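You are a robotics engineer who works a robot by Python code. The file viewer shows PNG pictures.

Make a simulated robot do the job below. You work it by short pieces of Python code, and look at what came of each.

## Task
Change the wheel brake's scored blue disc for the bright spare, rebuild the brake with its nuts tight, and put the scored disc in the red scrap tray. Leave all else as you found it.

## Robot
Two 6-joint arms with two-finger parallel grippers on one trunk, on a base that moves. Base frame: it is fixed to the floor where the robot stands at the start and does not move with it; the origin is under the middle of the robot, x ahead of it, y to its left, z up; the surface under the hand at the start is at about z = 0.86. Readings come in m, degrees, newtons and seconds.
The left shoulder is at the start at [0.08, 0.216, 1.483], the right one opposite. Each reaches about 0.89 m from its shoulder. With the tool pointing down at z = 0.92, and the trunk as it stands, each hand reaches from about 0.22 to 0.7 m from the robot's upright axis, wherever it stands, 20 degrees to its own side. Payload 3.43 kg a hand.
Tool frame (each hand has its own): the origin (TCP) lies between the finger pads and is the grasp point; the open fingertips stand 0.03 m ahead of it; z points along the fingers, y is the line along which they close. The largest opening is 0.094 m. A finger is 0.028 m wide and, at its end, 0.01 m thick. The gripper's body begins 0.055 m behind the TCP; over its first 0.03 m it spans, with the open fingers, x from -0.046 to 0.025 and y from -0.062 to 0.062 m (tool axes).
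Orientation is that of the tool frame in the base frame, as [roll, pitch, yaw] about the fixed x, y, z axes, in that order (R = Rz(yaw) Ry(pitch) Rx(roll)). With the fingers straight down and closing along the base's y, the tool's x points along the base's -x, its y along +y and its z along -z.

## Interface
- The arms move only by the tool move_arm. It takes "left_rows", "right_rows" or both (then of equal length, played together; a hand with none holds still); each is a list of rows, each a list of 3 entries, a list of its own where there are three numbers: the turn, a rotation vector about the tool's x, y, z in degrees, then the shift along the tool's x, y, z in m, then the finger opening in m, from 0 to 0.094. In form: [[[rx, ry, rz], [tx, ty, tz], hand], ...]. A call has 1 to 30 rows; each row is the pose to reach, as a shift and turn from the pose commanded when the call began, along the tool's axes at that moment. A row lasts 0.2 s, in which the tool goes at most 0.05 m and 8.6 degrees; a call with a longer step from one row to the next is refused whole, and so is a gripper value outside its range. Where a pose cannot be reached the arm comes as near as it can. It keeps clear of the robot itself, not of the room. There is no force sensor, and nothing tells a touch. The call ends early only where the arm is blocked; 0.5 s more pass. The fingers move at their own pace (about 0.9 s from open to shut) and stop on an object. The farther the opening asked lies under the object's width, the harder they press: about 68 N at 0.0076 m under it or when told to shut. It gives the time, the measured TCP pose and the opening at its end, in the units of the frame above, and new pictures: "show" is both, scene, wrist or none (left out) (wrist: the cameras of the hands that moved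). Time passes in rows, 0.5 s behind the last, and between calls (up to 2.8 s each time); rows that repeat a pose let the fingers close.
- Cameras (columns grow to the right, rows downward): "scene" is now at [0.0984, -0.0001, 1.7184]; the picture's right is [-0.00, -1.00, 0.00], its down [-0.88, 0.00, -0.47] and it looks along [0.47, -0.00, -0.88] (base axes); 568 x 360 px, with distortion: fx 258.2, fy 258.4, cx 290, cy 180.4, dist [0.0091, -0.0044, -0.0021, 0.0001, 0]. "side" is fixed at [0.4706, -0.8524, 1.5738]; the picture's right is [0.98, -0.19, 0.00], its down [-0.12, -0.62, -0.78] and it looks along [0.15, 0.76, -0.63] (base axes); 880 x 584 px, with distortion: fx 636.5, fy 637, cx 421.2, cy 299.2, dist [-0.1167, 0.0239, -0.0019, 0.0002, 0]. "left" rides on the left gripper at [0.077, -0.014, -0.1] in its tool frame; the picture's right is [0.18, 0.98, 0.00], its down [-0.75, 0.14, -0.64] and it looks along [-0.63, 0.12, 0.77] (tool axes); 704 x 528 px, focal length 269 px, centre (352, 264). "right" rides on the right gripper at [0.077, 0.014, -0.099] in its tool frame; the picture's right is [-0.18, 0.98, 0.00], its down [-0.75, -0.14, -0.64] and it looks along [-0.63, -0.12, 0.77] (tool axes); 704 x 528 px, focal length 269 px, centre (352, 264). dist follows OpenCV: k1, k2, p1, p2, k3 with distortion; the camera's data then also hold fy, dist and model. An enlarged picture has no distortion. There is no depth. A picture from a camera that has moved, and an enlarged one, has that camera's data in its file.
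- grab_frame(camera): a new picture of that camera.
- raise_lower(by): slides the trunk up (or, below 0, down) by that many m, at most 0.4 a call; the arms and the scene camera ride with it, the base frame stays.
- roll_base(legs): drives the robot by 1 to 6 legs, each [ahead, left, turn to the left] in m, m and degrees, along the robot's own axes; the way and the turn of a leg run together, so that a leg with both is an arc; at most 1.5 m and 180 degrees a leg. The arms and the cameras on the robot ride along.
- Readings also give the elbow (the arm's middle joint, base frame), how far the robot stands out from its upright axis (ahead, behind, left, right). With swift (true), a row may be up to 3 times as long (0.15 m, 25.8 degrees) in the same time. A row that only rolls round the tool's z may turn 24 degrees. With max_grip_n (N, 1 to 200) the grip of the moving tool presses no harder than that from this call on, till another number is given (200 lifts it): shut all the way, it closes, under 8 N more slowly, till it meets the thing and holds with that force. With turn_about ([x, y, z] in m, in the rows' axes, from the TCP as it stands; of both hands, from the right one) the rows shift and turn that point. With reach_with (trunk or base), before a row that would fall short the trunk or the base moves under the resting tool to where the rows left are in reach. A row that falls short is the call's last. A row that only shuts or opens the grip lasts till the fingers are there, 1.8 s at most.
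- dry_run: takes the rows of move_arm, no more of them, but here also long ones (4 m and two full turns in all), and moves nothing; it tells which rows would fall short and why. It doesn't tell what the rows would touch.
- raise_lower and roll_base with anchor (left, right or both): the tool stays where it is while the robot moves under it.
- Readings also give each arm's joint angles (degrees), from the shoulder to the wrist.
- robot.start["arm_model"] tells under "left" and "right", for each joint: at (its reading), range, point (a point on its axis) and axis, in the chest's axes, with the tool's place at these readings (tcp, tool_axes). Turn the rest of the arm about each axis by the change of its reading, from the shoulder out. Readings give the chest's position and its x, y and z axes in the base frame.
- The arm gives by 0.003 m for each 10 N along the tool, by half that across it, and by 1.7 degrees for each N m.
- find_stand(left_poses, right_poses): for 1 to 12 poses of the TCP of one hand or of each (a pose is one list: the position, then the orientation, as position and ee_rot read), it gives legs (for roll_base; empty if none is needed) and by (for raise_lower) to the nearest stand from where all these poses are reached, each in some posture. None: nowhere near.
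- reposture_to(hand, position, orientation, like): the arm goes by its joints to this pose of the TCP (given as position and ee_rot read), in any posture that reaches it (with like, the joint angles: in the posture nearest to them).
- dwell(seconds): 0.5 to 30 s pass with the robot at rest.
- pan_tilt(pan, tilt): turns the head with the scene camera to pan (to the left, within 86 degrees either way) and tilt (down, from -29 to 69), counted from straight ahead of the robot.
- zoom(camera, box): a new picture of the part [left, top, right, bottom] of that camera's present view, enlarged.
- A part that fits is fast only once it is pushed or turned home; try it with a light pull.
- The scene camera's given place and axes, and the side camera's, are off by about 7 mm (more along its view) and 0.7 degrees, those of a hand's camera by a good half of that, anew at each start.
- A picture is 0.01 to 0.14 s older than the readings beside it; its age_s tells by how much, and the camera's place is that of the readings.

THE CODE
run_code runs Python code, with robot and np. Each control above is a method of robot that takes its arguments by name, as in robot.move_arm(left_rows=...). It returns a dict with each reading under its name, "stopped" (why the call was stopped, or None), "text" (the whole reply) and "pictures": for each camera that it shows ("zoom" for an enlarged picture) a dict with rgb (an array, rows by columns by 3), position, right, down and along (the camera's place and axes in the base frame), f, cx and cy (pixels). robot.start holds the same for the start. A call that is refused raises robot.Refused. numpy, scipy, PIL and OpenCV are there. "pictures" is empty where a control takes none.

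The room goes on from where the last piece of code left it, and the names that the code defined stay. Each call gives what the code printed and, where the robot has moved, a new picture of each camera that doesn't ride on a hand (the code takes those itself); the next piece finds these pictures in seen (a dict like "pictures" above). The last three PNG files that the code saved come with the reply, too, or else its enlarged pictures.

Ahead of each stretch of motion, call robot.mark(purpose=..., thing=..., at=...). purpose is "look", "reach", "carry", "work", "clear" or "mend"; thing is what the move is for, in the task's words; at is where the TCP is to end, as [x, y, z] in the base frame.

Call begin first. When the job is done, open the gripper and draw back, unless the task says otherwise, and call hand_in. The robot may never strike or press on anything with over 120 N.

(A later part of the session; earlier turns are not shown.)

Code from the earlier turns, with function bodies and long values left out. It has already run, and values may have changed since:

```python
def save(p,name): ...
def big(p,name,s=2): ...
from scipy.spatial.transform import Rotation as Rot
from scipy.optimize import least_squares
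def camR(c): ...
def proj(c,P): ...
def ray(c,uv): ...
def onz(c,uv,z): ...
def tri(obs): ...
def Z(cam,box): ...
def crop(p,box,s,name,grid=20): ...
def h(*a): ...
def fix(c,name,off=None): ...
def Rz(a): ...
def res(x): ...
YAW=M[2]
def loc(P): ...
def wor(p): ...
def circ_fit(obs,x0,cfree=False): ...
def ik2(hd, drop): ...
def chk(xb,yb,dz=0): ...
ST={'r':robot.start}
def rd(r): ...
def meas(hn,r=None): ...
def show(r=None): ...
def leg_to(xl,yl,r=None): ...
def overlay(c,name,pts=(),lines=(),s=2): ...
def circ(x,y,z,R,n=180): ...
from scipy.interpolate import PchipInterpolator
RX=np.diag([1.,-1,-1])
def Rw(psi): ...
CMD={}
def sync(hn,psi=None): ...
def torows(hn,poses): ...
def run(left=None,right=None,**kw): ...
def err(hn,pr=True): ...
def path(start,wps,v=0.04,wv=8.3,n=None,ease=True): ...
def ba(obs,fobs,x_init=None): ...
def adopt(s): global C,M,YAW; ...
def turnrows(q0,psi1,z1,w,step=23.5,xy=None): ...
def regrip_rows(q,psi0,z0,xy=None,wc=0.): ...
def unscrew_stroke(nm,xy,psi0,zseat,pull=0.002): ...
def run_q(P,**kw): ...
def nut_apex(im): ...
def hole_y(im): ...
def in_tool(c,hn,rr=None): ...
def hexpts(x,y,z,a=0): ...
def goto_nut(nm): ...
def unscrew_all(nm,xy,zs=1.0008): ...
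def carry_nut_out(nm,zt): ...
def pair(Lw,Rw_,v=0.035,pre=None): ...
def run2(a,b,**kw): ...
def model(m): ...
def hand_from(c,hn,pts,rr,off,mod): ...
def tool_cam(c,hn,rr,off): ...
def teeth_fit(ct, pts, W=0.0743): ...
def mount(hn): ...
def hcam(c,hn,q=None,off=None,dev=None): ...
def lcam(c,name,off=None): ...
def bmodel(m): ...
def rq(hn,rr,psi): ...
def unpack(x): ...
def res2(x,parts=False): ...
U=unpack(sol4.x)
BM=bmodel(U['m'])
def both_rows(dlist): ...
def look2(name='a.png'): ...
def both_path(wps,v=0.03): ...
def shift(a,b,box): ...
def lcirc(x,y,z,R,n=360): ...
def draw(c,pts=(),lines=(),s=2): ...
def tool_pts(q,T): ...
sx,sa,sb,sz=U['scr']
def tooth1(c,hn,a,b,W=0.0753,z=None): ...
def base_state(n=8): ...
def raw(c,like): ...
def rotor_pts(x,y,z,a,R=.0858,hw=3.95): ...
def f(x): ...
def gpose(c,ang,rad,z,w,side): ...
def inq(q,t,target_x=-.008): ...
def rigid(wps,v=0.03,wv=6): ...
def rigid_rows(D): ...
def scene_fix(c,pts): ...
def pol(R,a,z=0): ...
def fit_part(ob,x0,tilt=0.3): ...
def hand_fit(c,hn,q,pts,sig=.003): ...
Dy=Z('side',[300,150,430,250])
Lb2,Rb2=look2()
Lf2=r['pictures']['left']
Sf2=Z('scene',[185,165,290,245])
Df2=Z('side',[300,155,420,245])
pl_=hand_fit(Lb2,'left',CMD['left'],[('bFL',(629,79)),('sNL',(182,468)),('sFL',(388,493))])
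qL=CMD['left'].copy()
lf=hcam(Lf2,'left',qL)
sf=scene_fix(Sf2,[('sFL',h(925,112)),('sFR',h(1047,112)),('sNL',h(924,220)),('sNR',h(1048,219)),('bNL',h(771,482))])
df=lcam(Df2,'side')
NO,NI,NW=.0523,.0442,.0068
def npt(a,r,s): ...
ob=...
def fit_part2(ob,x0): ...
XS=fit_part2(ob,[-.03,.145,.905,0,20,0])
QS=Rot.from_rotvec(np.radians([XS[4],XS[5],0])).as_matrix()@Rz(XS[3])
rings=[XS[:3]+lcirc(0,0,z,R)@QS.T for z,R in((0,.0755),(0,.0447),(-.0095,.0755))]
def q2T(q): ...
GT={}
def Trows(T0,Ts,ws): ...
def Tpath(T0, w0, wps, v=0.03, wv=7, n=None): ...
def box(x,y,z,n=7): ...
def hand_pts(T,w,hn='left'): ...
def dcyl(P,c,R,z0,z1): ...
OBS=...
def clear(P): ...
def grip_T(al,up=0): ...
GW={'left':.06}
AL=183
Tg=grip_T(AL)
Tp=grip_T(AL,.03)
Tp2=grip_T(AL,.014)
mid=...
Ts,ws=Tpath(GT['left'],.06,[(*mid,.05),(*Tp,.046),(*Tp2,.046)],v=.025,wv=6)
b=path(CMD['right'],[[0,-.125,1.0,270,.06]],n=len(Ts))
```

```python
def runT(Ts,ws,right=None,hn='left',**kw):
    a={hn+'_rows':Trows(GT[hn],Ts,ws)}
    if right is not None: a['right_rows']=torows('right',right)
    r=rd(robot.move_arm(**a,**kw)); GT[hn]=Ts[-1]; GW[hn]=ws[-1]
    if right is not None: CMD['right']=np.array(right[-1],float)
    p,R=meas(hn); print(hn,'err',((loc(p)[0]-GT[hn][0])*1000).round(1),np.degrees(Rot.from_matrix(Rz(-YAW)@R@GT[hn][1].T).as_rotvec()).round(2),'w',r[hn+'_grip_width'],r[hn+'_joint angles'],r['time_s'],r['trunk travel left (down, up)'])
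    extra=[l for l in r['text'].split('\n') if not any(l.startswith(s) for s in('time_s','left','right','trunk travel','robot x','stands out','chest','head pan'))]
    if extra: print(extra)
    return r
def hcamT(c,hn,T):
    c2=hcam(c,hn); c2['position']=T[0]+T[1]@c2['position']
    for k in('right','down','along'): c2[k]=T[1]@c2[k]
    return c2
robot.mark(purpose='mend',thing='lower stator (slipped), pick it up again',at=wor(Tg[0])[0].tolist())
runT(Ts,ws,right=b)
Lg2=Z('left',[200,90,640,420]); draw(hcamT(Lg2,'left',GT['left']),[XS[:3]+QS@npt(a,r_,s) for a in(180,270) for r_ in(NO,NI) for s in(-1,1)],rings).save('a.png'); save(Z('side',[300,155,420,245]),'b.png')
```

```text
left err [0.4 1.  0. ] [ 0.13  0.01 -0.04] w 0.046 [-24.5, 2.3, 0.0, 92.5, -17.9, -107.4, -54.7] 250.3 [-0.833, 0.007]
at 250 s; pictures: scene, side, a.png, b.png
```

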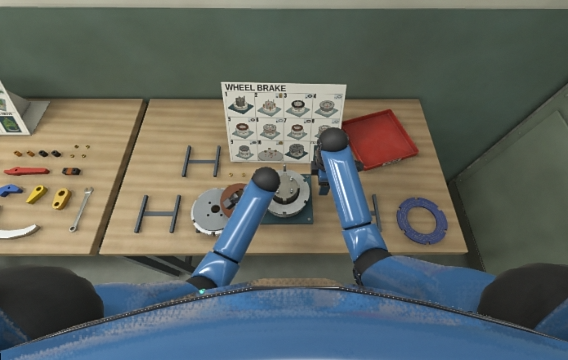

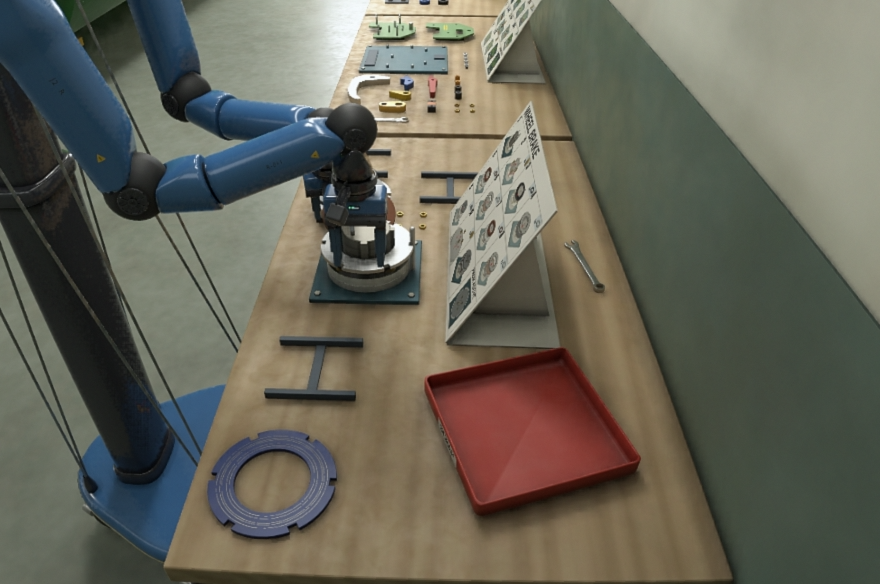

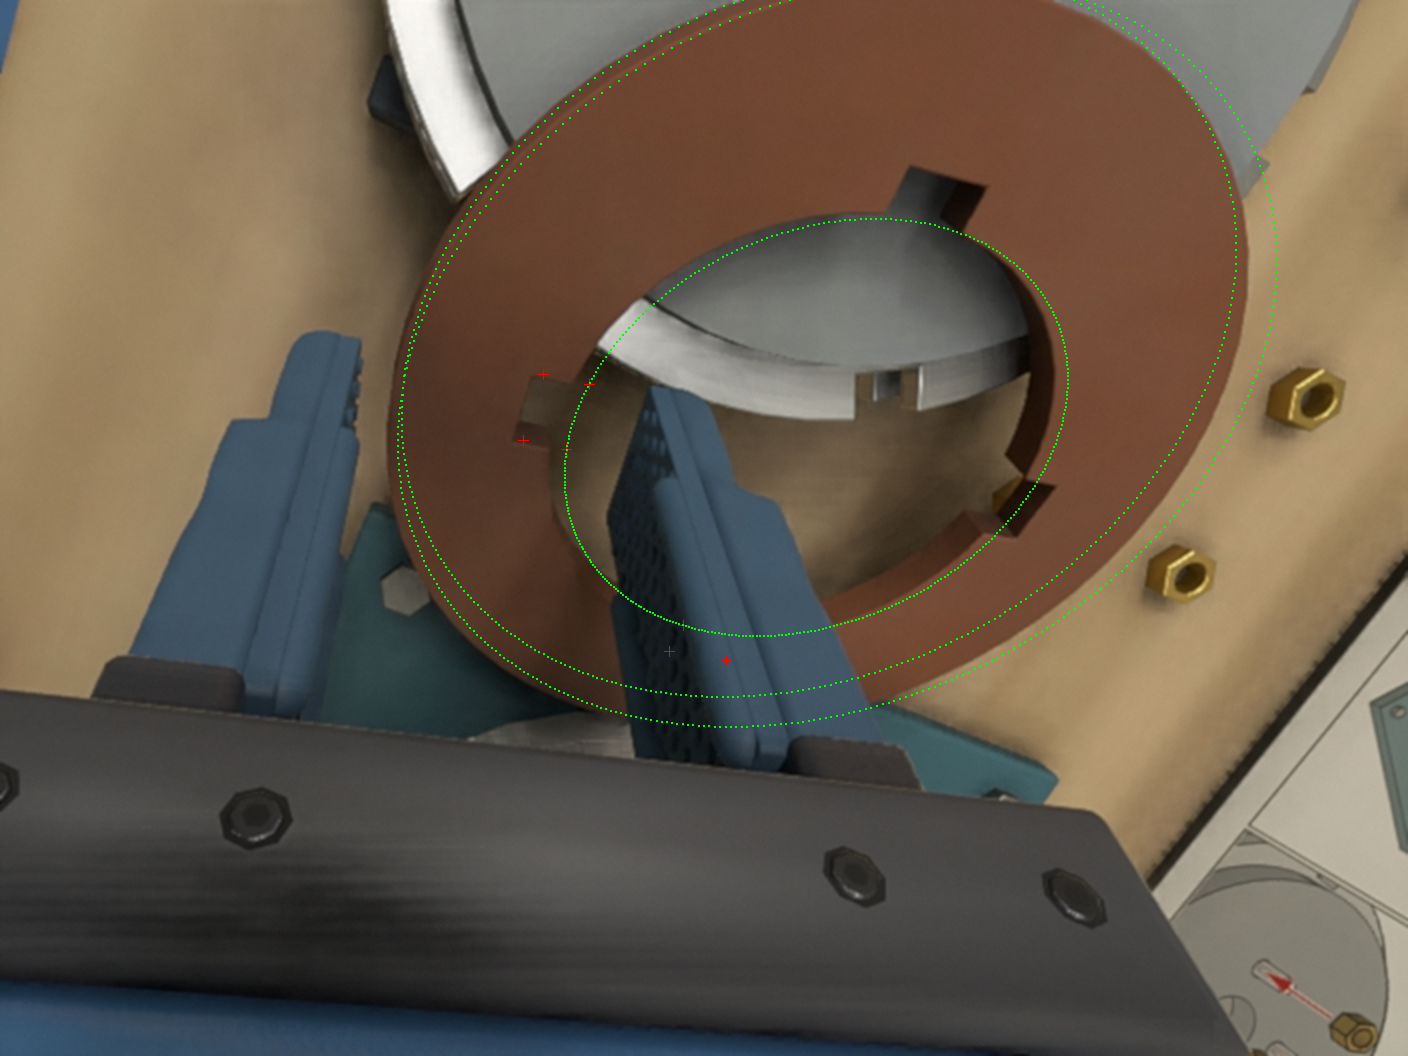

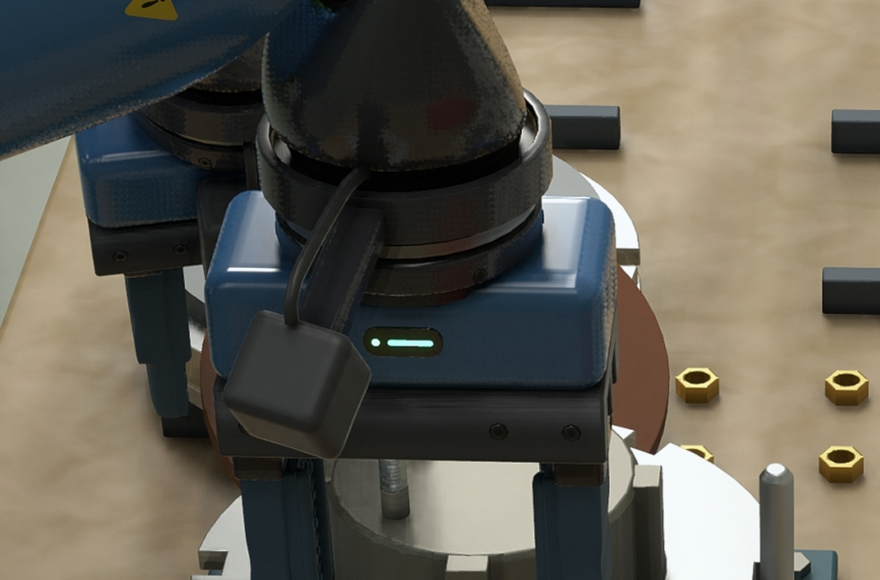

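```python
lg=hcamT(Lg2,'left',GT['left'])
ob=[(lg,npt(180,NO,-1),h(531,376)),(lg,npt(180,NO,1),h(512,440)),(lg,npt(180,NI,1),h(549,449)),(lg,npt(90,NO,1),h(911,165)),(lg,npt(90,NO,-1),h(987,186)),(lg,npt(90,NI,1),h(888,211)),(lg,npt(90,NI,-1),h(963,233)),(lg,npt(0,NO,1),h(1056,485)),(lg,npt(0,NO,-1),h(1018,536)),(lg,npt(0,NI,1),h(1023,477))]
XS0=XS.copy(); XS=fit_part2(ob,XS); QS=Rot.from_rotvec(np.radians([XS[4],XS[5],0])).as_matrix()@Rz(XS[3])
Tn=grip_T(AL); print(Tn[0],Tg[0],GT['left'][1].T@(Tn[0]-GT['left'][0]),np.degrees(Rot.from_matrix(Tn[1]@Tg[1].T).as_rotvec()),clear(hand_pts(Tn,.046)))
```

```text
part mm [-33.7 146.4 906.9] deg [11.19 20.62  5.8 ] res [ 0.1 -1.3 -0.6  0.6  4.4  0.1  0.3 -1.5  4.6 -0.8 -4.2  5.8 -1.2  4.3  3.1 -0.9 -1.6  2.  -0.2 -0.6]
[-0.0887  0.1243  0.9275] [-0.087   0.1251  0.9269] [-0.     -0.0019  0.0133] [-0.3317  1.0452  0.1844] [('R', np.float64(4.8)), ('TP', np.float64(5.4)), ('hub', np.float64(26.8))]
at 250 s; pictures: none, as the robot has not moved
```

```python
Tg=(Tn[0]-Tn[1][:,2]*0.0003,Tn[1]); T0=GT['left']
half=(0.4*T0[0]+0.6*Tg[0],Tg[1])
runT([half,Tg,Tg,Tg],[.046,.046,.046,0.]); Lh2=Z('left',[200,90,640,420]); save(Lh2,'a.png')
if ST['r']['left_grip_width']>.028:
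    Ts=[(Tg[0]+np.array(d),Tg[1]) for d in([0,.0005,.003],[0,.002,.007],[0,.005,.013],[0,.009,.02])]
    runT(Ts,[0.]*4); Li2=Z('left',[200,90,640,420]); save(Li2,'b.png'); save(Z('side',[300,155,420,245]),'c.png')
```

```text
left err [ 1.  -0.3  0.2] [-0.09 -0.12  0.28] w 0.0318 [-23.7, 2.3, 0.0, 90.5, -16.9, -106.0, -54.5] 251.9 [-0.833, 0.007]
left err [ 0.9 -0.4 -0.9] [-0.27  0.6   0.27] w 0.0318 [-22.2, 1.7, 0.0, 94.5, -17.1, -109.5, -57.1] 253.1 [-0.833, 0.007]
at 253 s; pictures: scene, side, a.png, b.png, c.png
```

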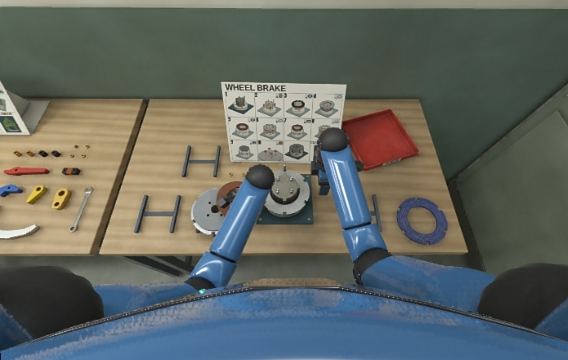

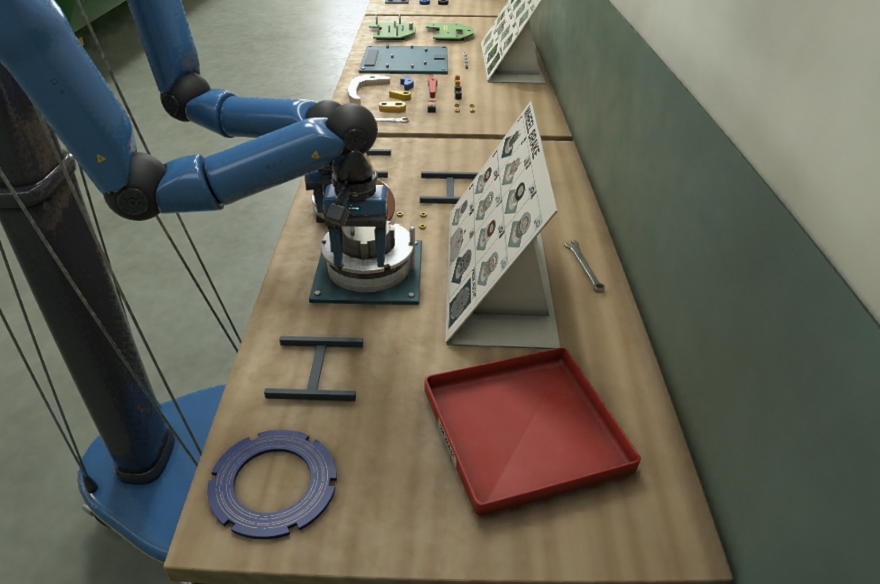

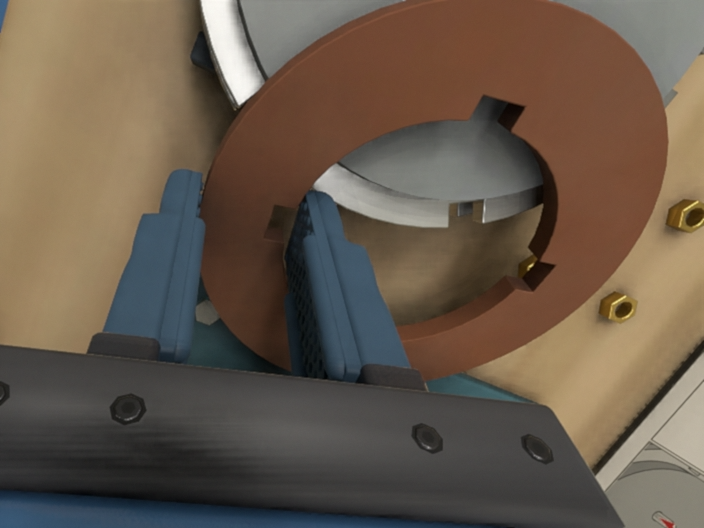

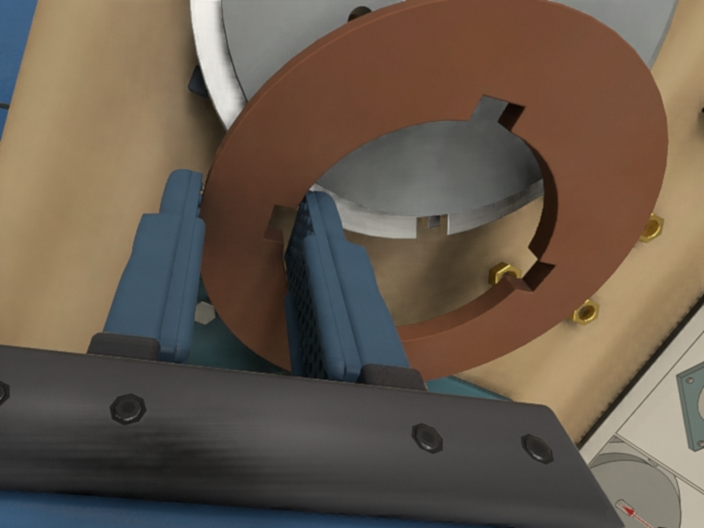

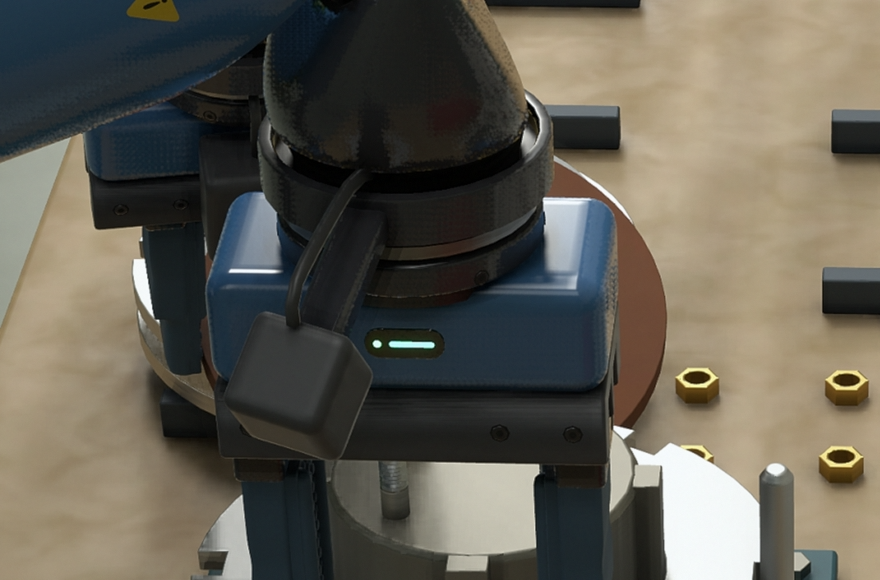

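```python
li=hcam(Li2,'left'); li0=hcamT(Li2,'left',GT['left'])
ob=[(li0,npt(180,NO,-1),(275,205)),(li0,npt(180,NO,1),(264,237)),(li0,npt(180,NI,1),(285,242)),(li0,npt(90,NO,1),(484,95)),(li0,npt(90,NO,-1),(525,106)),(li0,npt(90,NI,1),(471,119)),(li0,npt(90,NI,-1),(511,131)),(li0,npt(0,NO,1),(555,265)),(li0,npt(0,NO,-1),(535,292)),(li0,npt(0,NI,1),(538,261))]
X1=fit_part2(ob,XS+[0,.009,.02,0,0,0]); Q1=Rot.from_rotvec(np.radians([X1[4],X1[5],0])).as_matrix()@Rz(X1[3])
p0,R0=GT['left']; rel_p=R0.T@(X1[:3]-p0); rel_R=R0.T@Q1; print(rel_p,rel_R[:,2])
rel_R=RX@Rz(-(AL-90)); print(np.degrees(Rot.from_matrix((R0@rel_R).T@Q1).as_rotvec()))
def hand_for(c,Q): R=Q@rel_R.T; return np.array(c)-R@rel_p,R
Qm=Rot.from_rotvec(np.radians([X1[4]*.4,X1[5]*.4-.5,0])).as_matrix()@Rz(7); Qf=Rot.from_rotvec(np.radians([0,-.7,0])).as_matrix()@Rz(-8)
wp=[(*hand_for([-.034,.17,.95],Qm),0),(*hand_for([-.03,.15,.992],Rot.from_rotvec(np.radians([0,-.7,0])).as_matrix()@Rz(2)),0),(*hand_for([-.015,.08,1.0],Rot.from_rotvec(np.radians([0,-.7,0])).as_matrix()@Rz(-3)),0),(*hand_for([.0003,.004,.999],Qf),0),(*hand_for([.0003,.0003,.988],Qf),0),(*hand_for([.0003,.0003,.9735],Qf),0)]
Ts,ws=Tpath(GT['left'],0,wp,v=.02,wv=6)
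ringP=np.vstack([lcirc(0,0,z,R,120) for z in(0,-.0095) for R in(.0447,.055,.065,.0755)])
for T in Ts: print(T[0],clear(T[0]+(rel_p+ringP@rel_R.T)@T[1].T)[0],clear(hand_pts(T,.032))[0])
print(robot.dry_run(left_rows=Trows(GT['left'],Ts,ws))['text'])
```

```text
part mm [-33.9 156.3 926.4] deg [10.63 20.28  5.43] res [ 0.1 -3.5 -0.4  0.7  2.7  0.2  0.4 -2.7  5.3 -0.6 -5.7  6.  -1.7  4.8  4.6 -0.4 -3.5  1.3 -0.1 -1. ]
[0.0006 0.059  0.0226] [ 0.0073 -0.0047 -1.    ]
[-0.4018 -0.2939 -0.5093]
[-0.0896  0.1405  0.9511] ('TP', np.float64(14.5)) ('TP', np.float64(15.0))
[-0.0909  0.152   0.9609] ('spare', np.float64(13.0)) ('TP', np.float64(21.8))
[-0.0913  0.1558  0.9756] ('spare', np.float64(14.9)) ('TP', np.float64(36.6))
[-0.0906  0.1525  0.995 ] ('spare', np.float64(33.8)) ('TP', np.float64(56.7))
[-0.0892  0.1453  1.0131] ('hub', np.float64(34.9)) ('TP', np.float64(74.8))
[-0.0851  0.1269  1.0184] ('hub', np.float64(28.1)) ('spare', np.float64(75.8))
[-0.0807  0.1078  1.0207] ('stud2', np.float64(10.9)) ('hub', np.float64(65.2))
[-0.0763  0.0886  1.0218] ('stud2', np.float64(8.1)) ('hub', np.float64(50.1))
[-0.0719  0.0694  1.0219] ('stud2', np.float64(8.1)) ('stud2', np.float64(37.2))
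[-0.0673  0.0502  1.0218] ('stud3', np.float64(8.0)) ('stud2', np.float64(21.2))
[-0.0627  0.031   1.0216] ('stud3', np.float64(7.7)) ('stud2', np.float64(14.1))
[-0.059   0.0116  1.0211] ('stud3', np.float64(7.8)) ('stud2', np.float64(10.5))
[-0.0588  0.0048  1.0053] ('stud3', np.float64(8.3)) ('stud2', np.float64(6.6))
[-0.0588  0.0048  0.9954] ('hub', np.float64(3.5)) ('hub', np.float64(5.6))
every row is in reach
at 253 s; pictures: scene, side
```

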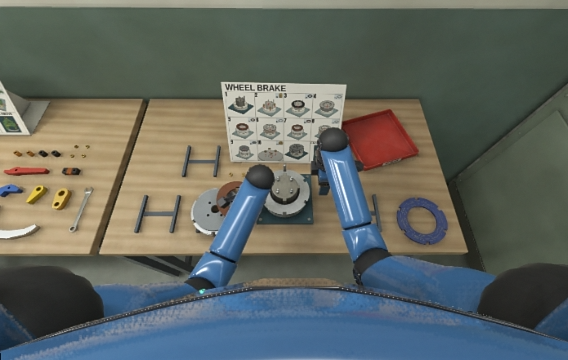

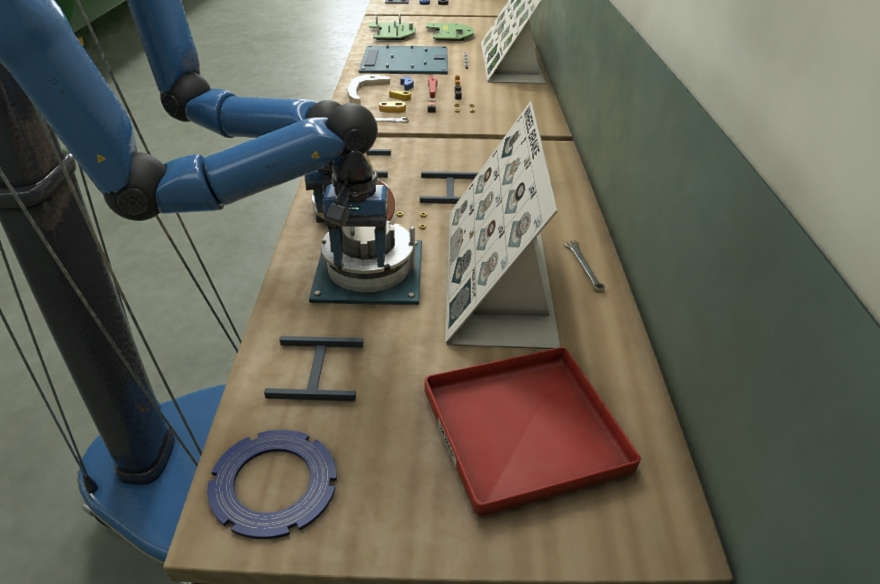

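```python
robot.mark(purpose='mend',thing='lower stator, onto the hub',at=wor(Ts[-1][0])[0].tolist())
Ts2=Ts[:12]+[hand_for([.0003,.0003,.996],Qf),hand_for([.0003,.0003,.987],Qf),hand_for([.0003,.0003,.978],Qf),Ts[-1]]
runT(Ts2,[0.]*len(Ts2))
Lj2=Z('left',[200,90,640,420]); big(Lj2,'a.png'); Sj2=Z('scene',[238,155,333,223]); big(Sj2,'b.png'); Rj2=Z('right',[150,150,550,450]); big(Rj2,'c.png')
```

```text
left err [ 0.4  0.3 -0.1] [0.26 0.28 0.29] w 0.0318 [-29.6, 7.3, 0.0, 99.1, -0.4, -106.1, -65.2] 256.6 [-0.833, 0.007]
at 257 s; pictures: scene, side, a.png, b.png, c.png
```

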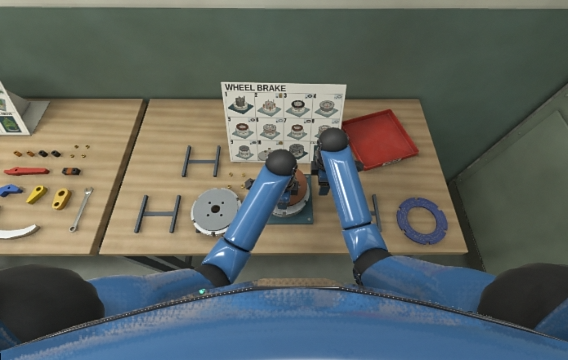

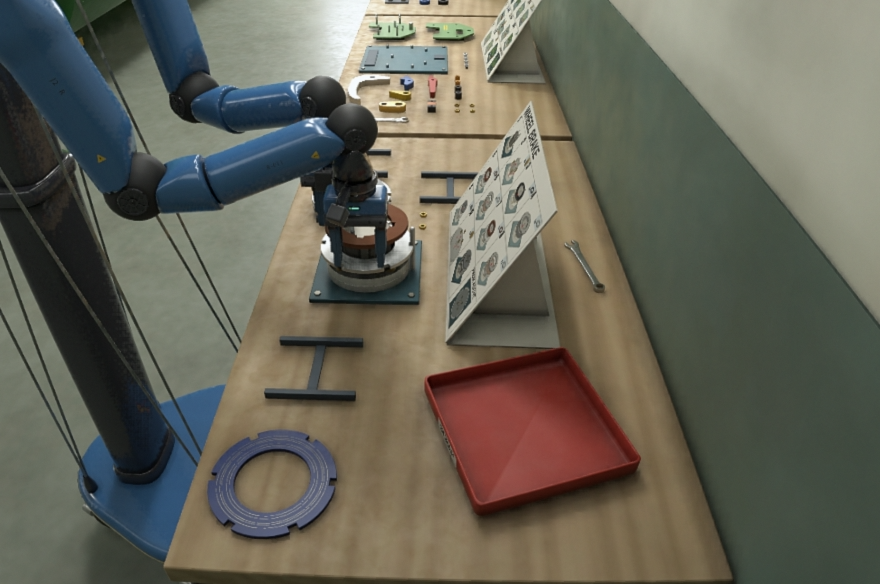

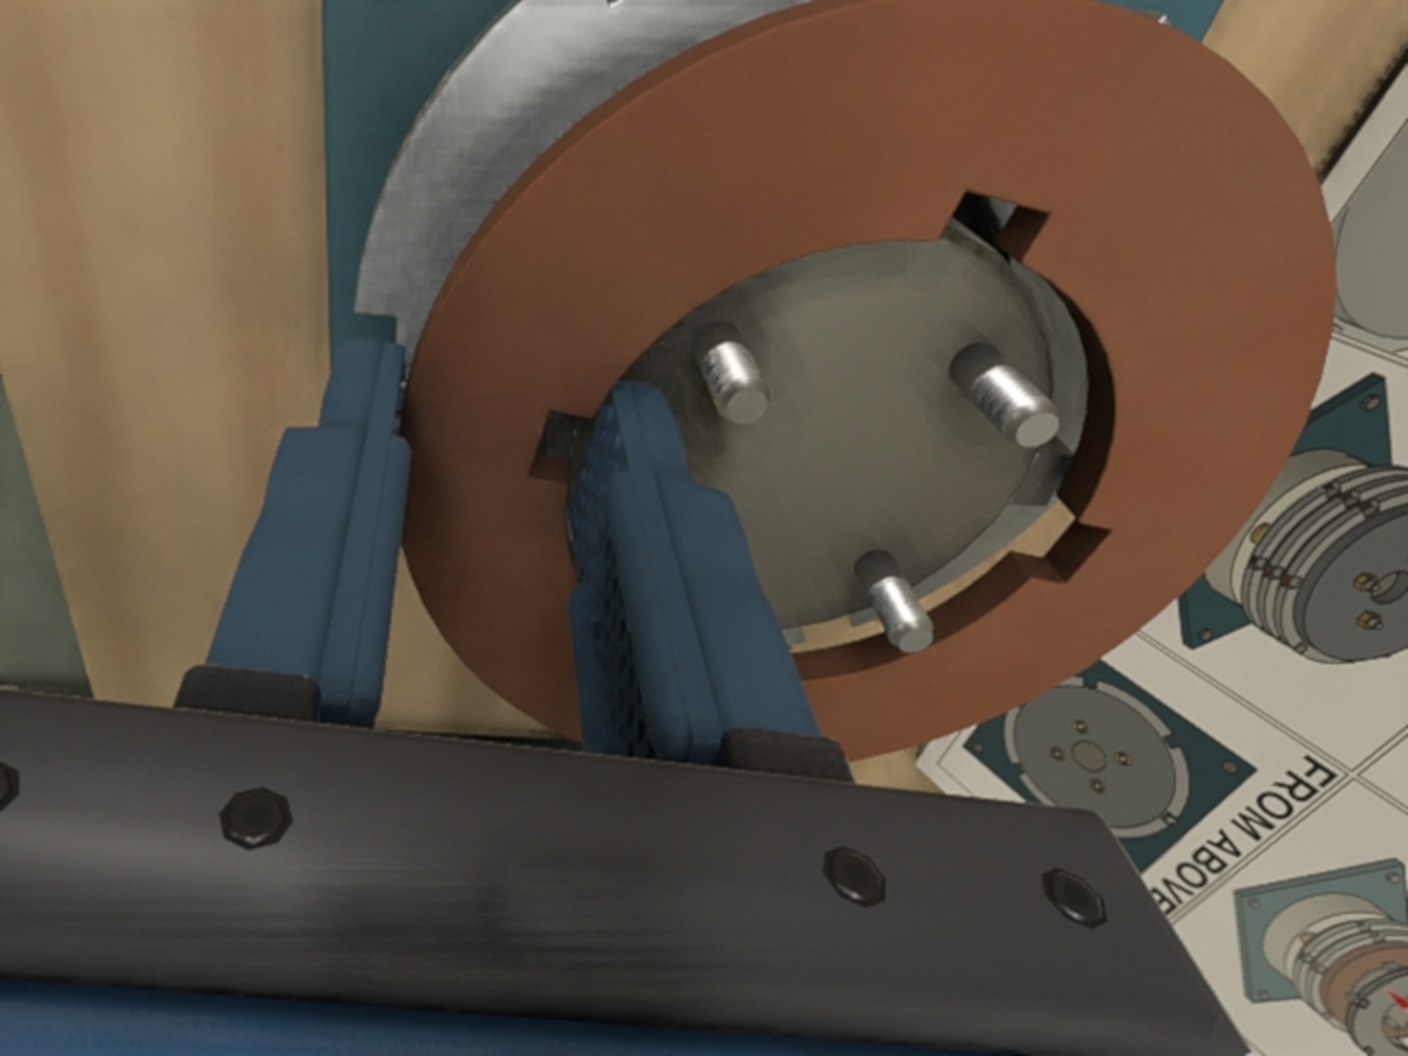

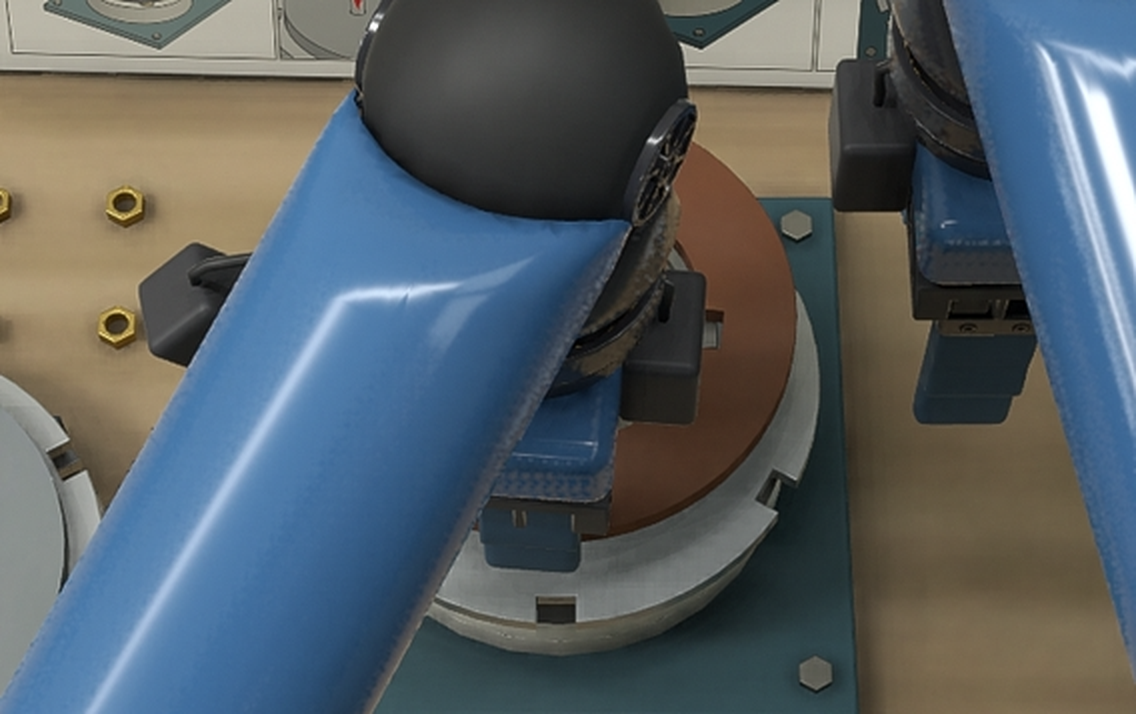

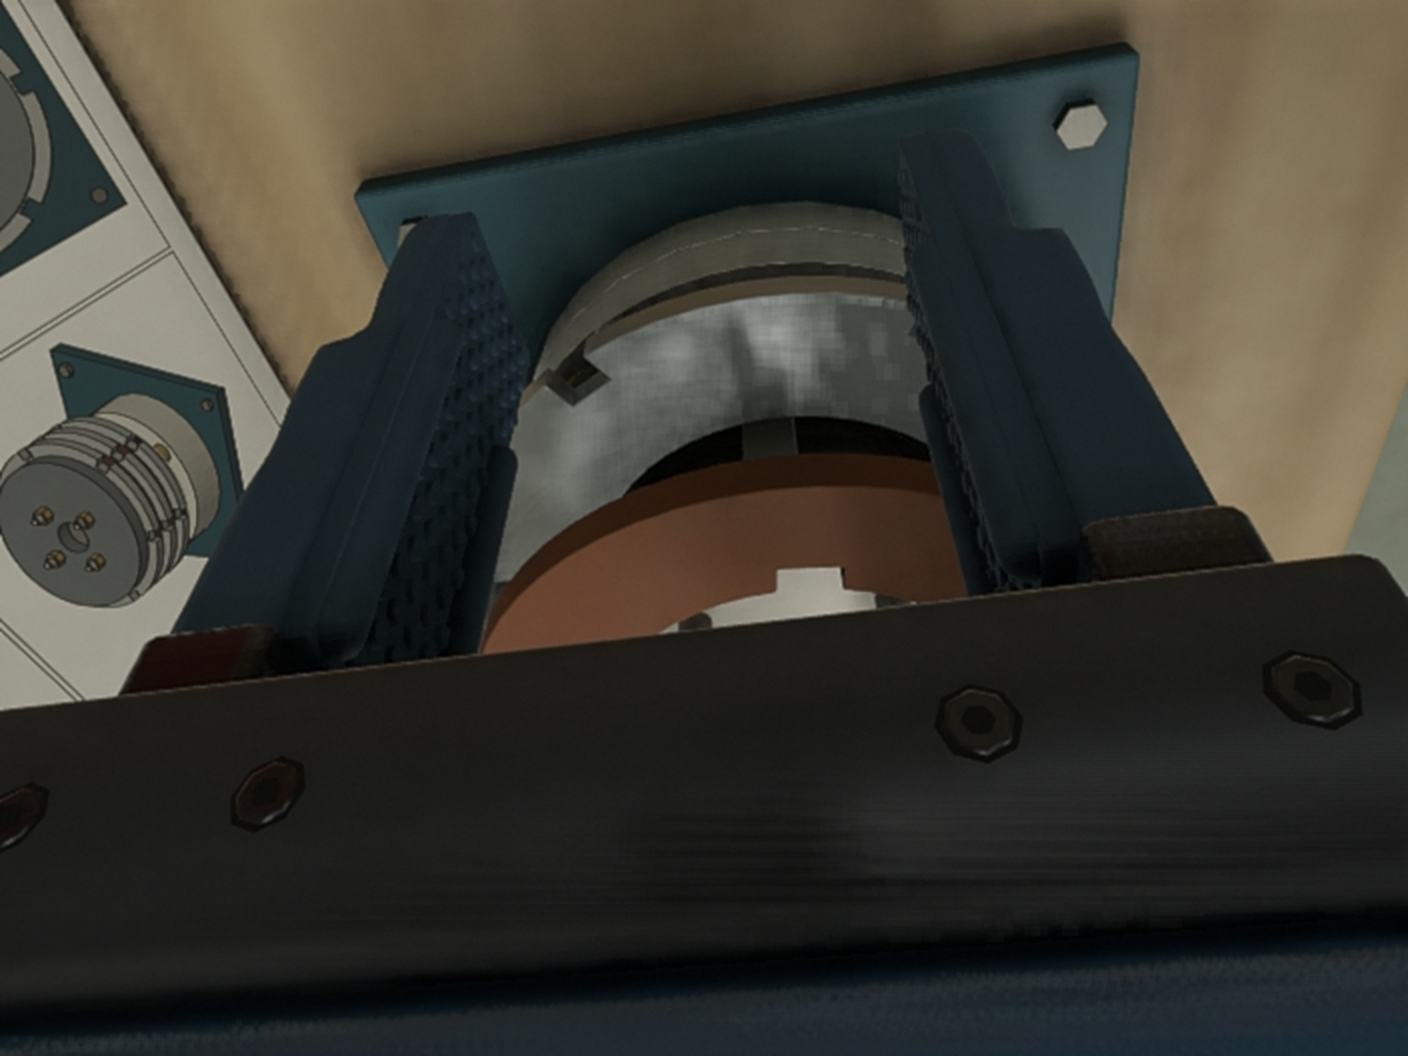

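```python
def camfix(c,pts,sp=.001,sr=.004):
    def mk(x):
        c2=dict(c); c2['position']=c['position']+x[:3]; Q=Rot.from_rotvec(x[3:]).as_matrix()
        for k in('right','down','along'): c2[k]=Q@c[k]
        return c2
    s=least_squares(lambda x:np.r_[np.concatenate([proj(mk(x),BM[n] if isinstance(n,str) else n)[0]-uv for n,uv in pts])/.6,x[:3]/sp,x[3:]/sr],np.zeros(6),x_scale=.001)
    print('cam shift',(s.x[:3]*1000).round(1),np.degrees(s.x[3:]).round(2),s.fun[:-6].round(1)); return mk(s.x)
lj=camfix(hcamT(Lj2,'left',GT['left']),[('sNL',h(746,405)),('sFL',h(1036,428)),('sFR',h(913,635))])
rj=camfix(hcam(Rj2,'right',CMD['right']),[('bNR',h(1080,127))])
sj=scene_fix(Sj2,[('bFR',h(796,224)),('bNR',h(815,672))])
def notch_w(c,pts,z): P=onz(c,np.array(pts)/2,z); return (P*1000).round(1).tolist(),round(np.linalg.norm(P[0]-P[1])*1000,1)
for c,pts in((lj,[(551,410),(528,476)]),(lj,[(968,190),(1051,212)]),(lj,[(1111,531),(1069,582)]),(rj,[(777,569),(843,567)]),(sj,[(723,309),(720,347)])): print(notch_w(c,pts,.9735))
ob=[(lj,npt(180,NO,-1),h(551,410)),(lj,npt(180,NO,1),h(528,476)),(lj,npt(90,NO,1),h(968,190)),(lj,npt(90,NO,-1),h(1051,212)),(lj,npt(0,NO,1),h(1111,531)),(lj,npt(0,NO,-1),h(1069,582)),(rj,npt(270,NO,1),h(777,569)),(rj,npt(270,NO,-1),h(843,567)),(sj,npt(270,NO,1),h(723,309)),(sj,npt(270,NO,-1),h(720,347))]
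X2=fit_part2(ob,[0,0,.9735,-8,0,0])
```

```text
cam shift [0.2 0.7 0.4] [-0.16 -0.06  0.14] [ 0.2 -0.2 -0.7 -0.9  0.6  1.2]
cam shift [0.4 0.3 0. ] [ 0.07 -0.08 -0.06] [-0.1  0.1]
scene shift [-0.5 -0.3  0.4] [ 0.3 -0.4 -0.2  0.4 -0.3 -0.2  0.3]
([[-49.7, 14.6, 973.5], [-51.8, 1.6, 973.5]], np.float64(13.1))
([[2.0, 53.1, 973.5], [14.8, 51.3, 973.5]], np.float64(13.0))
([[54.6, -1.6, 973.5], [53.5, -14.0, 973.5]], np.float64(12.5))
([[-0.9, -53.2, 973.5], [-13.7, -51.4, 973.5]], np.float64(12.9))
([[1.0, -52.4, 973.5], [-12.4, -51.1, 973.5]], np.float64(13.4))
part mm [  1.1   0.2 973.2] deg [-8.2  -0.02 -0.75] res [-0.4 -1.6  0.2  0.1 -2.1  0.4  1.4  1.9  0.3 -3.1 -5.7  0.5 -4.8  1.5 -2.4  0.9  0.4  1.8 -1.4  2.2]
at 257 s; pictures: none, as the robot has not moved
```

```python
Qg=Rz(-8)
T1=hand_for([-.0005,.0004,.9712],Qg); T2=hand_for([-.0005,.0004,.9685],Qg)
runT([T1,T2,T2],[0,0,.038])
Lk2=Z('left',[200,90,640,420]); save(Lk2,'c.png')
p,R=GT['left']; CMD['left']=np.r_[p,np.degrees(np.arctan2(R[1,0],R[0,0])),.038]; print(CMD['left'],R[:,2])
cS=[.0003,.0003]; zV=.9903
robot.mark(purpose='mend',thing='lower stator, two-hand grip on its rim',at=wor(gpose(cS,81.8,.079,zV,.06,'L')[:3])[0].tolist())
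q=CMD['left']
a=[q+[0,0,.006,0,0],q+[0,0,.016,0,0]]
a+=path(a[-1],[[-.055,.03,1.021,85,.04],[-.01,.098,1.012,82,.06],gpose(cS,81.8,.097,.996,.06,'L'),gpose(cS,81.8,.091,zV,.06,'L')],v=.025)
print([clear(hand_pts(q2T(x),x[4]))[0] for x in a]); OBS['S1']=((0,0),.0755,.9595,.969); print([round(dcyl(hand_pts(q2T(x),x[4]),*OBS['S1'])*1000,1) for x in a])
b=path(CMD['right'],[gpose(cS,81.8,.091,zV,.06,'R')],n=len(a))
run2(a,b); Ll2,Rl2=look2(); Dl2=Z('side',[305,185,435,290]); save(Dl2,'b.png')
```

```text
left err [0.  0.1 0.8] [-0.18  0.22  0.19] w 0.0375 [-29.3, 7.4, 0.0, 98.1, 0.3, -105.6, -65.3] 257.7 [-0.833, 0.007]
[-0.0593  0.0049  0.9911 85.      0.038 ] [ 0.  0. -1.]
[('stud2', np.float64(5.1)), ('stud2', np.float64(5.1)), ('stud2', np.float64(2.5)), ('stud2', np.float64(8.8)), ('stud2', np.float64(13.5)), ('hub', np.float64(28.8)), ('hub', np.float64(33.5)), ('hub', np.float64(37.4)), ('hub', np.float64(38.1)), ('hub', np.float64(31.4))]
[np.float64(-1.9), np.float64(8.1), np.float64(14.7), np.float64(22.0), np.float64(21.2), np.float64(19.5), np.float64(16.7), np.float64(13.5), np.float64(13.2), np.float64(7.4)]
left cmd [ 0.0133  0.0904  0.9903 81.8     0.06  ] err mm [ 1.3  0.7 -1.1] rot [0.01 0.1  0.09] w 0.0599 j7 -83.3 t 260.2
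right cmd [ -0.0127  -0.0898   0.9903 261.8      0.06  ] err mm [ 0.4  1.1 -0.2] rot [-0.17  0.23  0.29] w 0.0599 j7 -62.5 t 260.2
at 260 s; pictures: scene, side, c.png, a.png, b.png
```

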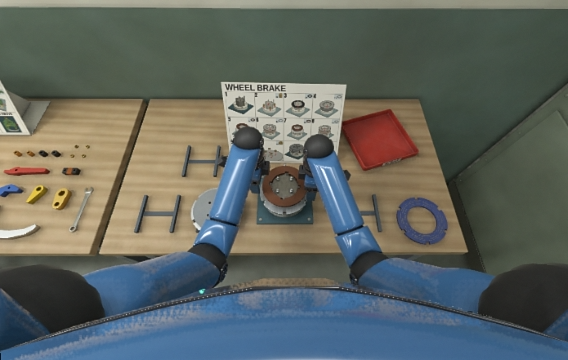

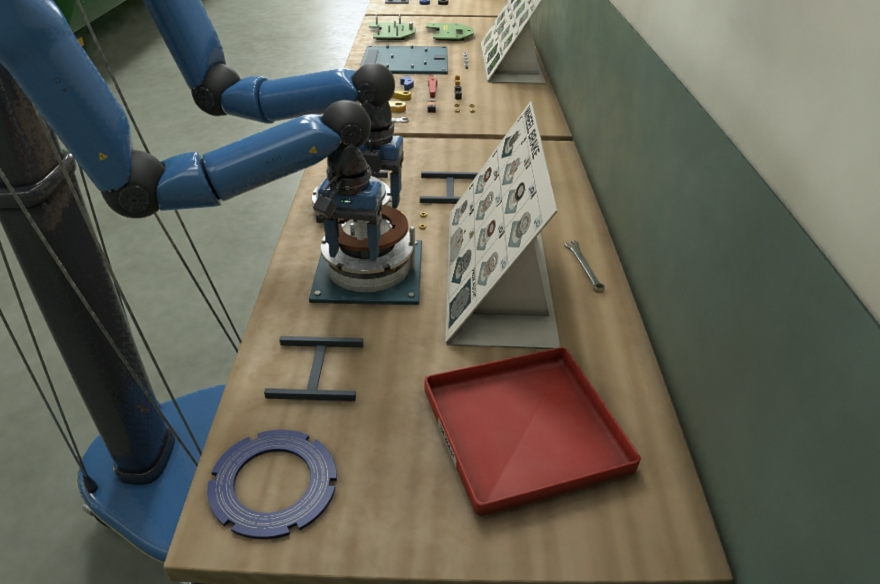

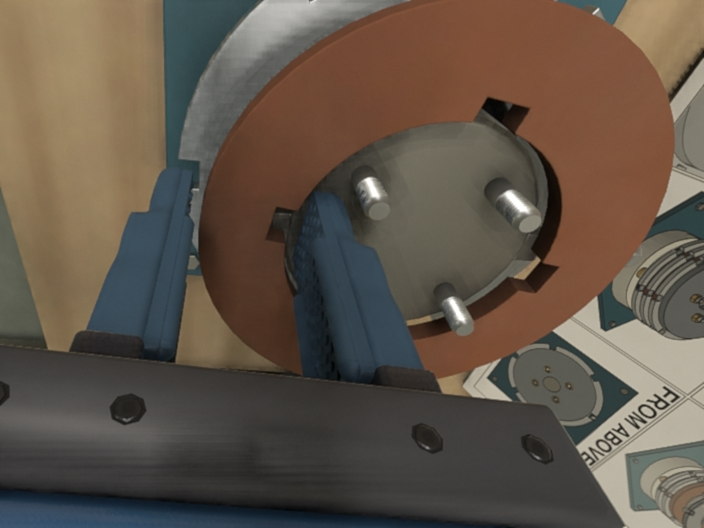

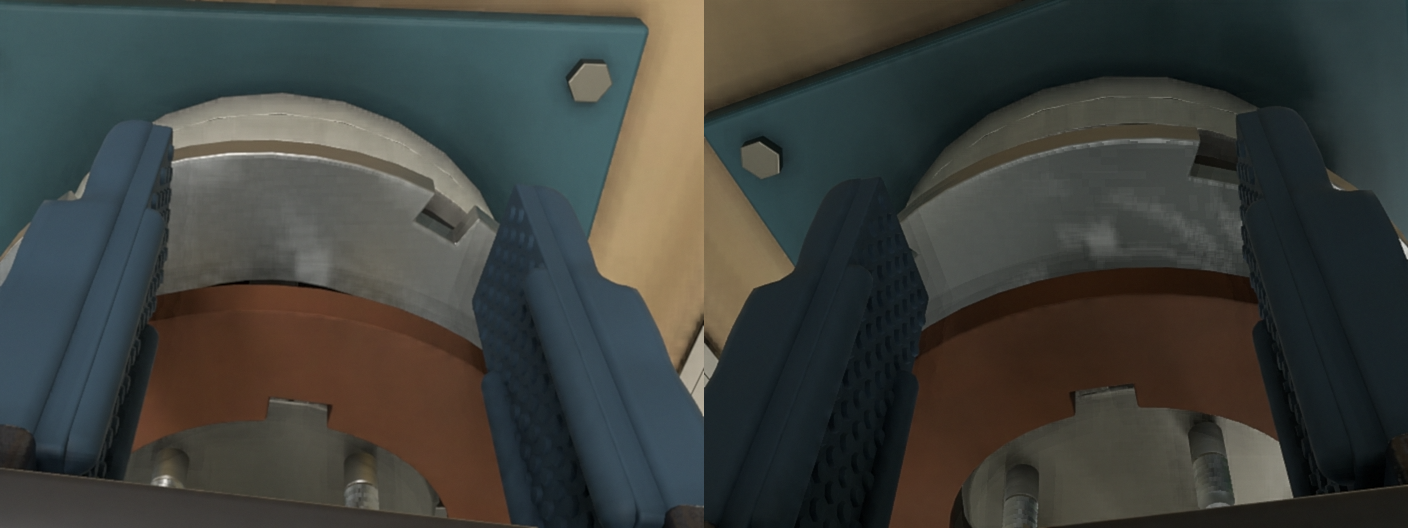

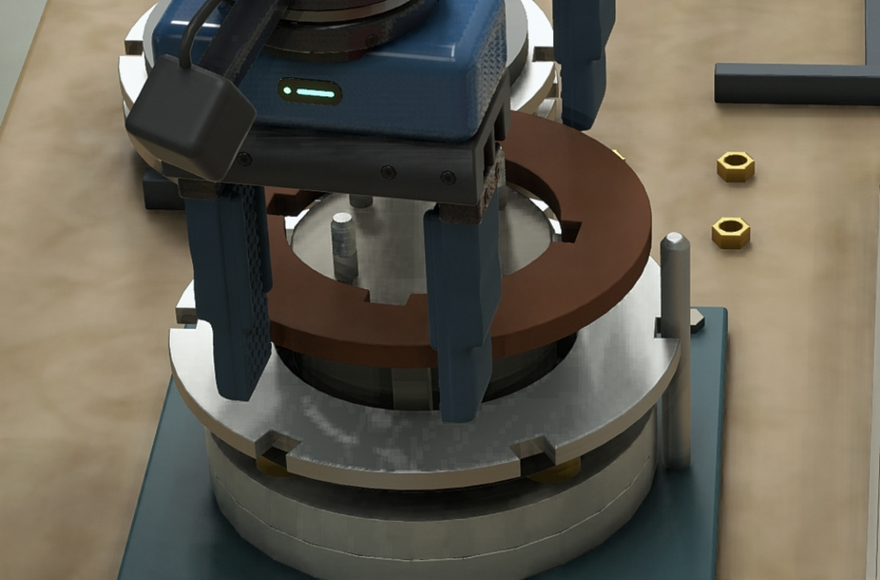

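```python
dl=lcam(Dl2,'side')
def fit_hand2(c,hn,q,pts,side=None,scr=()):
    def f(x):
        r=[(proj(hcam(c,hn,q,None,x),BM[n] if isinstance(n,str) else n)[0]-uv)/.8 for n,uv in pts]
        for i,uv in scr:
            t=np.array([sx,np.sign(i)*(sa if abs(i)==1 else sb),sz]); r.append((proj(side,q[:3]+x[:3]+Rot.from_rotvec(x[3:]).as_matrix()@Rz(q[3])@RX@t)[0]-uv)/.8)
        return np.r_[np.concatenate(r),x[:3]/.002,x[3:]/.003]
    s=least_squares(f,np.zeros(6),x_scale=.001); print(hn,'dev',(s.x[:3]*1000).round(1),'rot',np.degrees(s.x[3:]).round(2),s.fun.round(1)); return s.x
sx,sa,sb,sz=U['scr']
dr=fit_hand2(Rl2,'right',CMD['right'],[('bFR',(55,159)),('t1RN',(1198-704,141))],dl,[(-1,(388,172)),(-2,(447,178)),(2,(245,160))])
dl_=fit_hand2(Ll2,'left',CMD['left'],[('bFL',(591,82)),('t1LF',(436,193))])
lc=hcam(Ll2,'left',CMD['left'],None,dl_); rc=hcam(Rl2,'right',CMD['right'],None,dr)
NW=.0065; NO=.0528
ob=[(lc,npt(90,NO,1),(269,397)),(lc,npt(90,NO,-1),(331,404)),(rc,npt(270,NO,1),(1073-704,390)),(rc,npt(270,NO,-1),(1135-704,385)),(dl,npt(270,NO,-1),(364,302)),(dl,npt(270,NO,1),(405,305)),(dl,npt(0,NO,1),(582,221)),(dl,npt(0,NO,-1),(573,243)),(dl,npt(180,NO,-1),(268,192))]
X3=fit_part(ob,[0,0,.969,-8])
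```

```text
right dev [ 3.5  5.2 -3.8] rot [-1.47  0.86  0.29] [ -4.5   4.4  11.5  -7.9  19.9   4.2  20.6   4.3 -54.7  -6.5   1.8   2.6  -1.9  -8.5   5.    1.7]
left dev [0.2 0.3 0.6] rot [0.04 0.03 0.05] [-0.1 -0.4  0.1  0.4  0.1  0.1  0.3  0.2  0.2  0.3]
part mm [  0.8  -1.1 969.4] deg [-7.39 -0.1   0.42] res [ 0.4  0.3 -1.6 -0.  -0.3  4.5  6.5 -3.2  1.4 -0.4 -0.6  1.  -0.3  0.7  2.5 -1.3  4.7  0.3 -0.3  1.4]
at 260 s; pictures: none, as the robot has not moved
```

```python
dr=fit_hand2(Rl2,'right',CMD['right'],[('bFR',(55,159)),('t1RN',(1198-704,141))],dl,[(-1,(388,172)),(-2,(447,178)),(1,(245,160))])
rc=hcam(Rl2,'right',CMD['right'],None,dr)
ob=[(lc,npt(90,NO,1),(269,397)),(lc,npt(90,NO,-1),(331,404)),(rc,npt(270,NO,1),(1073-704,390)),(rc,npt(270,NO,-1),(1135-704,385)),(dl,npt(270,NO,-1),(364,302)),(dl,npt(270,NO,1),(405,305)),(dl,npt(0,NO,1),(582,221)),(dl,npt(0,NO,-1),(573,243)),(dl,npt(180,NO,-1),(268,192))]
X3=fit_part(ob,[0,0,.969,-8])
```

```text
right dev [0.5 1.1 0.6] rot [-0.22  0.1   0.34] [ 1.   0.4 -0.5 -1.3  0.1  1.2  1.3  0.6 -2.  -0.5  0.3  0.6  0.3 -1.3  0.6  2. ]
part mm [  0.3  -0.6 969.5] deg [-7.99  0.13  0.19] res [ 1.1 -0.9 -0.8 -0.1 -3.3  0.1 -1.2 -5.6 -3.3 -1.2 -5.5  0.4 -2.6 -0.2 -0.6 -1.9  3.9 -1.6  0.4  0.6]
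at 260 s; pictures: none, as the robot has not moved
```

```python
CMD['left'][:3]+=dl_[:3]; CMD['right'][:3]+=dr[:3]; CMD['right'][3]+=.25
TILT={'left':0.,'right':0.}
def RT(psi,t): return Rz(psi)@RX@Rot.from_rotvec([0,np.radians(t),0]).as_matrix()
def run2t(a,b,ta,tb=None):
    tb=ta if tb is None else tb; args={}
    for hn,P,tt in(('left',a,ta),('right',b,tb)):
        tt=np.broadcast_to(tt,len(P)); c=CMD[hn]
        args[hn+'_rows']=Trows((c[:3],RT(c[3],TILT[hn])),[(np.array(q[:3]),RT(q[3],t)) for q,t in zip(P,tt)],[q[4] for q in P])
    r=rd(robot.move_arm(**args))
    CMD['left']=np.array(a[-1],float); CMD['right']=np.array(b[-1],float); TILT['left']=float(np.ravel(ta)[-1]); TILT['right']=float(np.ravel(tb)[-1])
    err('left'); err('right'); return r
cS=[.0003,-.0003]; zV=.9902
rad=(.087,.084,.082,.080,.0785)
run2t([gpose(cS,82,r_,zV,.06,'L') for r_ in rad],[gpose(cS,82,r_,zV,.06,'R') for r_ in rad],[-.5,-1,-1.5,-1.5,-1.5])
Lm2,Rm2=look2('c.png')
robot.mark(purpose='carry',thing='lower stator, down the hub',at=wor([0,.0788,.9565])[0].tolist())
run2t(*rigid_rows([[0,0,.002,0],[0,.0003,.0035,2],[0,.0006,.0035,5],[0,.0006,.0035,7.3],[0,.0006,.0035,7.95]]),-1.5)
Ln2,Rn2=look2(); Sn2=Z('scene',[238,155,333,223]); big(Sn2,'b.png'); Dn2=Z('side',[305,185,435,290])
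```

```text
left cmd [ 0.0112  0.0774  0.9902 82.      0.06  ] err mm [ 0.8  4.7 -1.7] rot [-0.51 -0.03  0.09] w 0.0604 j7 -81.8 t 261.4
right cmd [ -0.0106  -0.078    0.9902 262.       0.06  ] err mm [-0.4 -4.9 -0.3] rot [ 0.61  0.01 -0.21] w 0.0602 j7 -61.7 t 261.4
left cmd [ 0.0004  0.0788  0.9937 89.95    0.06  ] err mm [ 0.8  4.8 -2.8] rot [-0.2   0.5   0.24] w 0.0605 j7 -73.6 t 262.9
right cmd [  0.0002  -0.0782   0.9937 269.95     0.06  ] err mm [ 0.7 -4.7 -3.7] rot [ 0.3   0.4  -0.36] w 0.0604 j7 -70.0 t 262.9
at 263 s; pictures: scene, side, c.png, a.png, b.png
```

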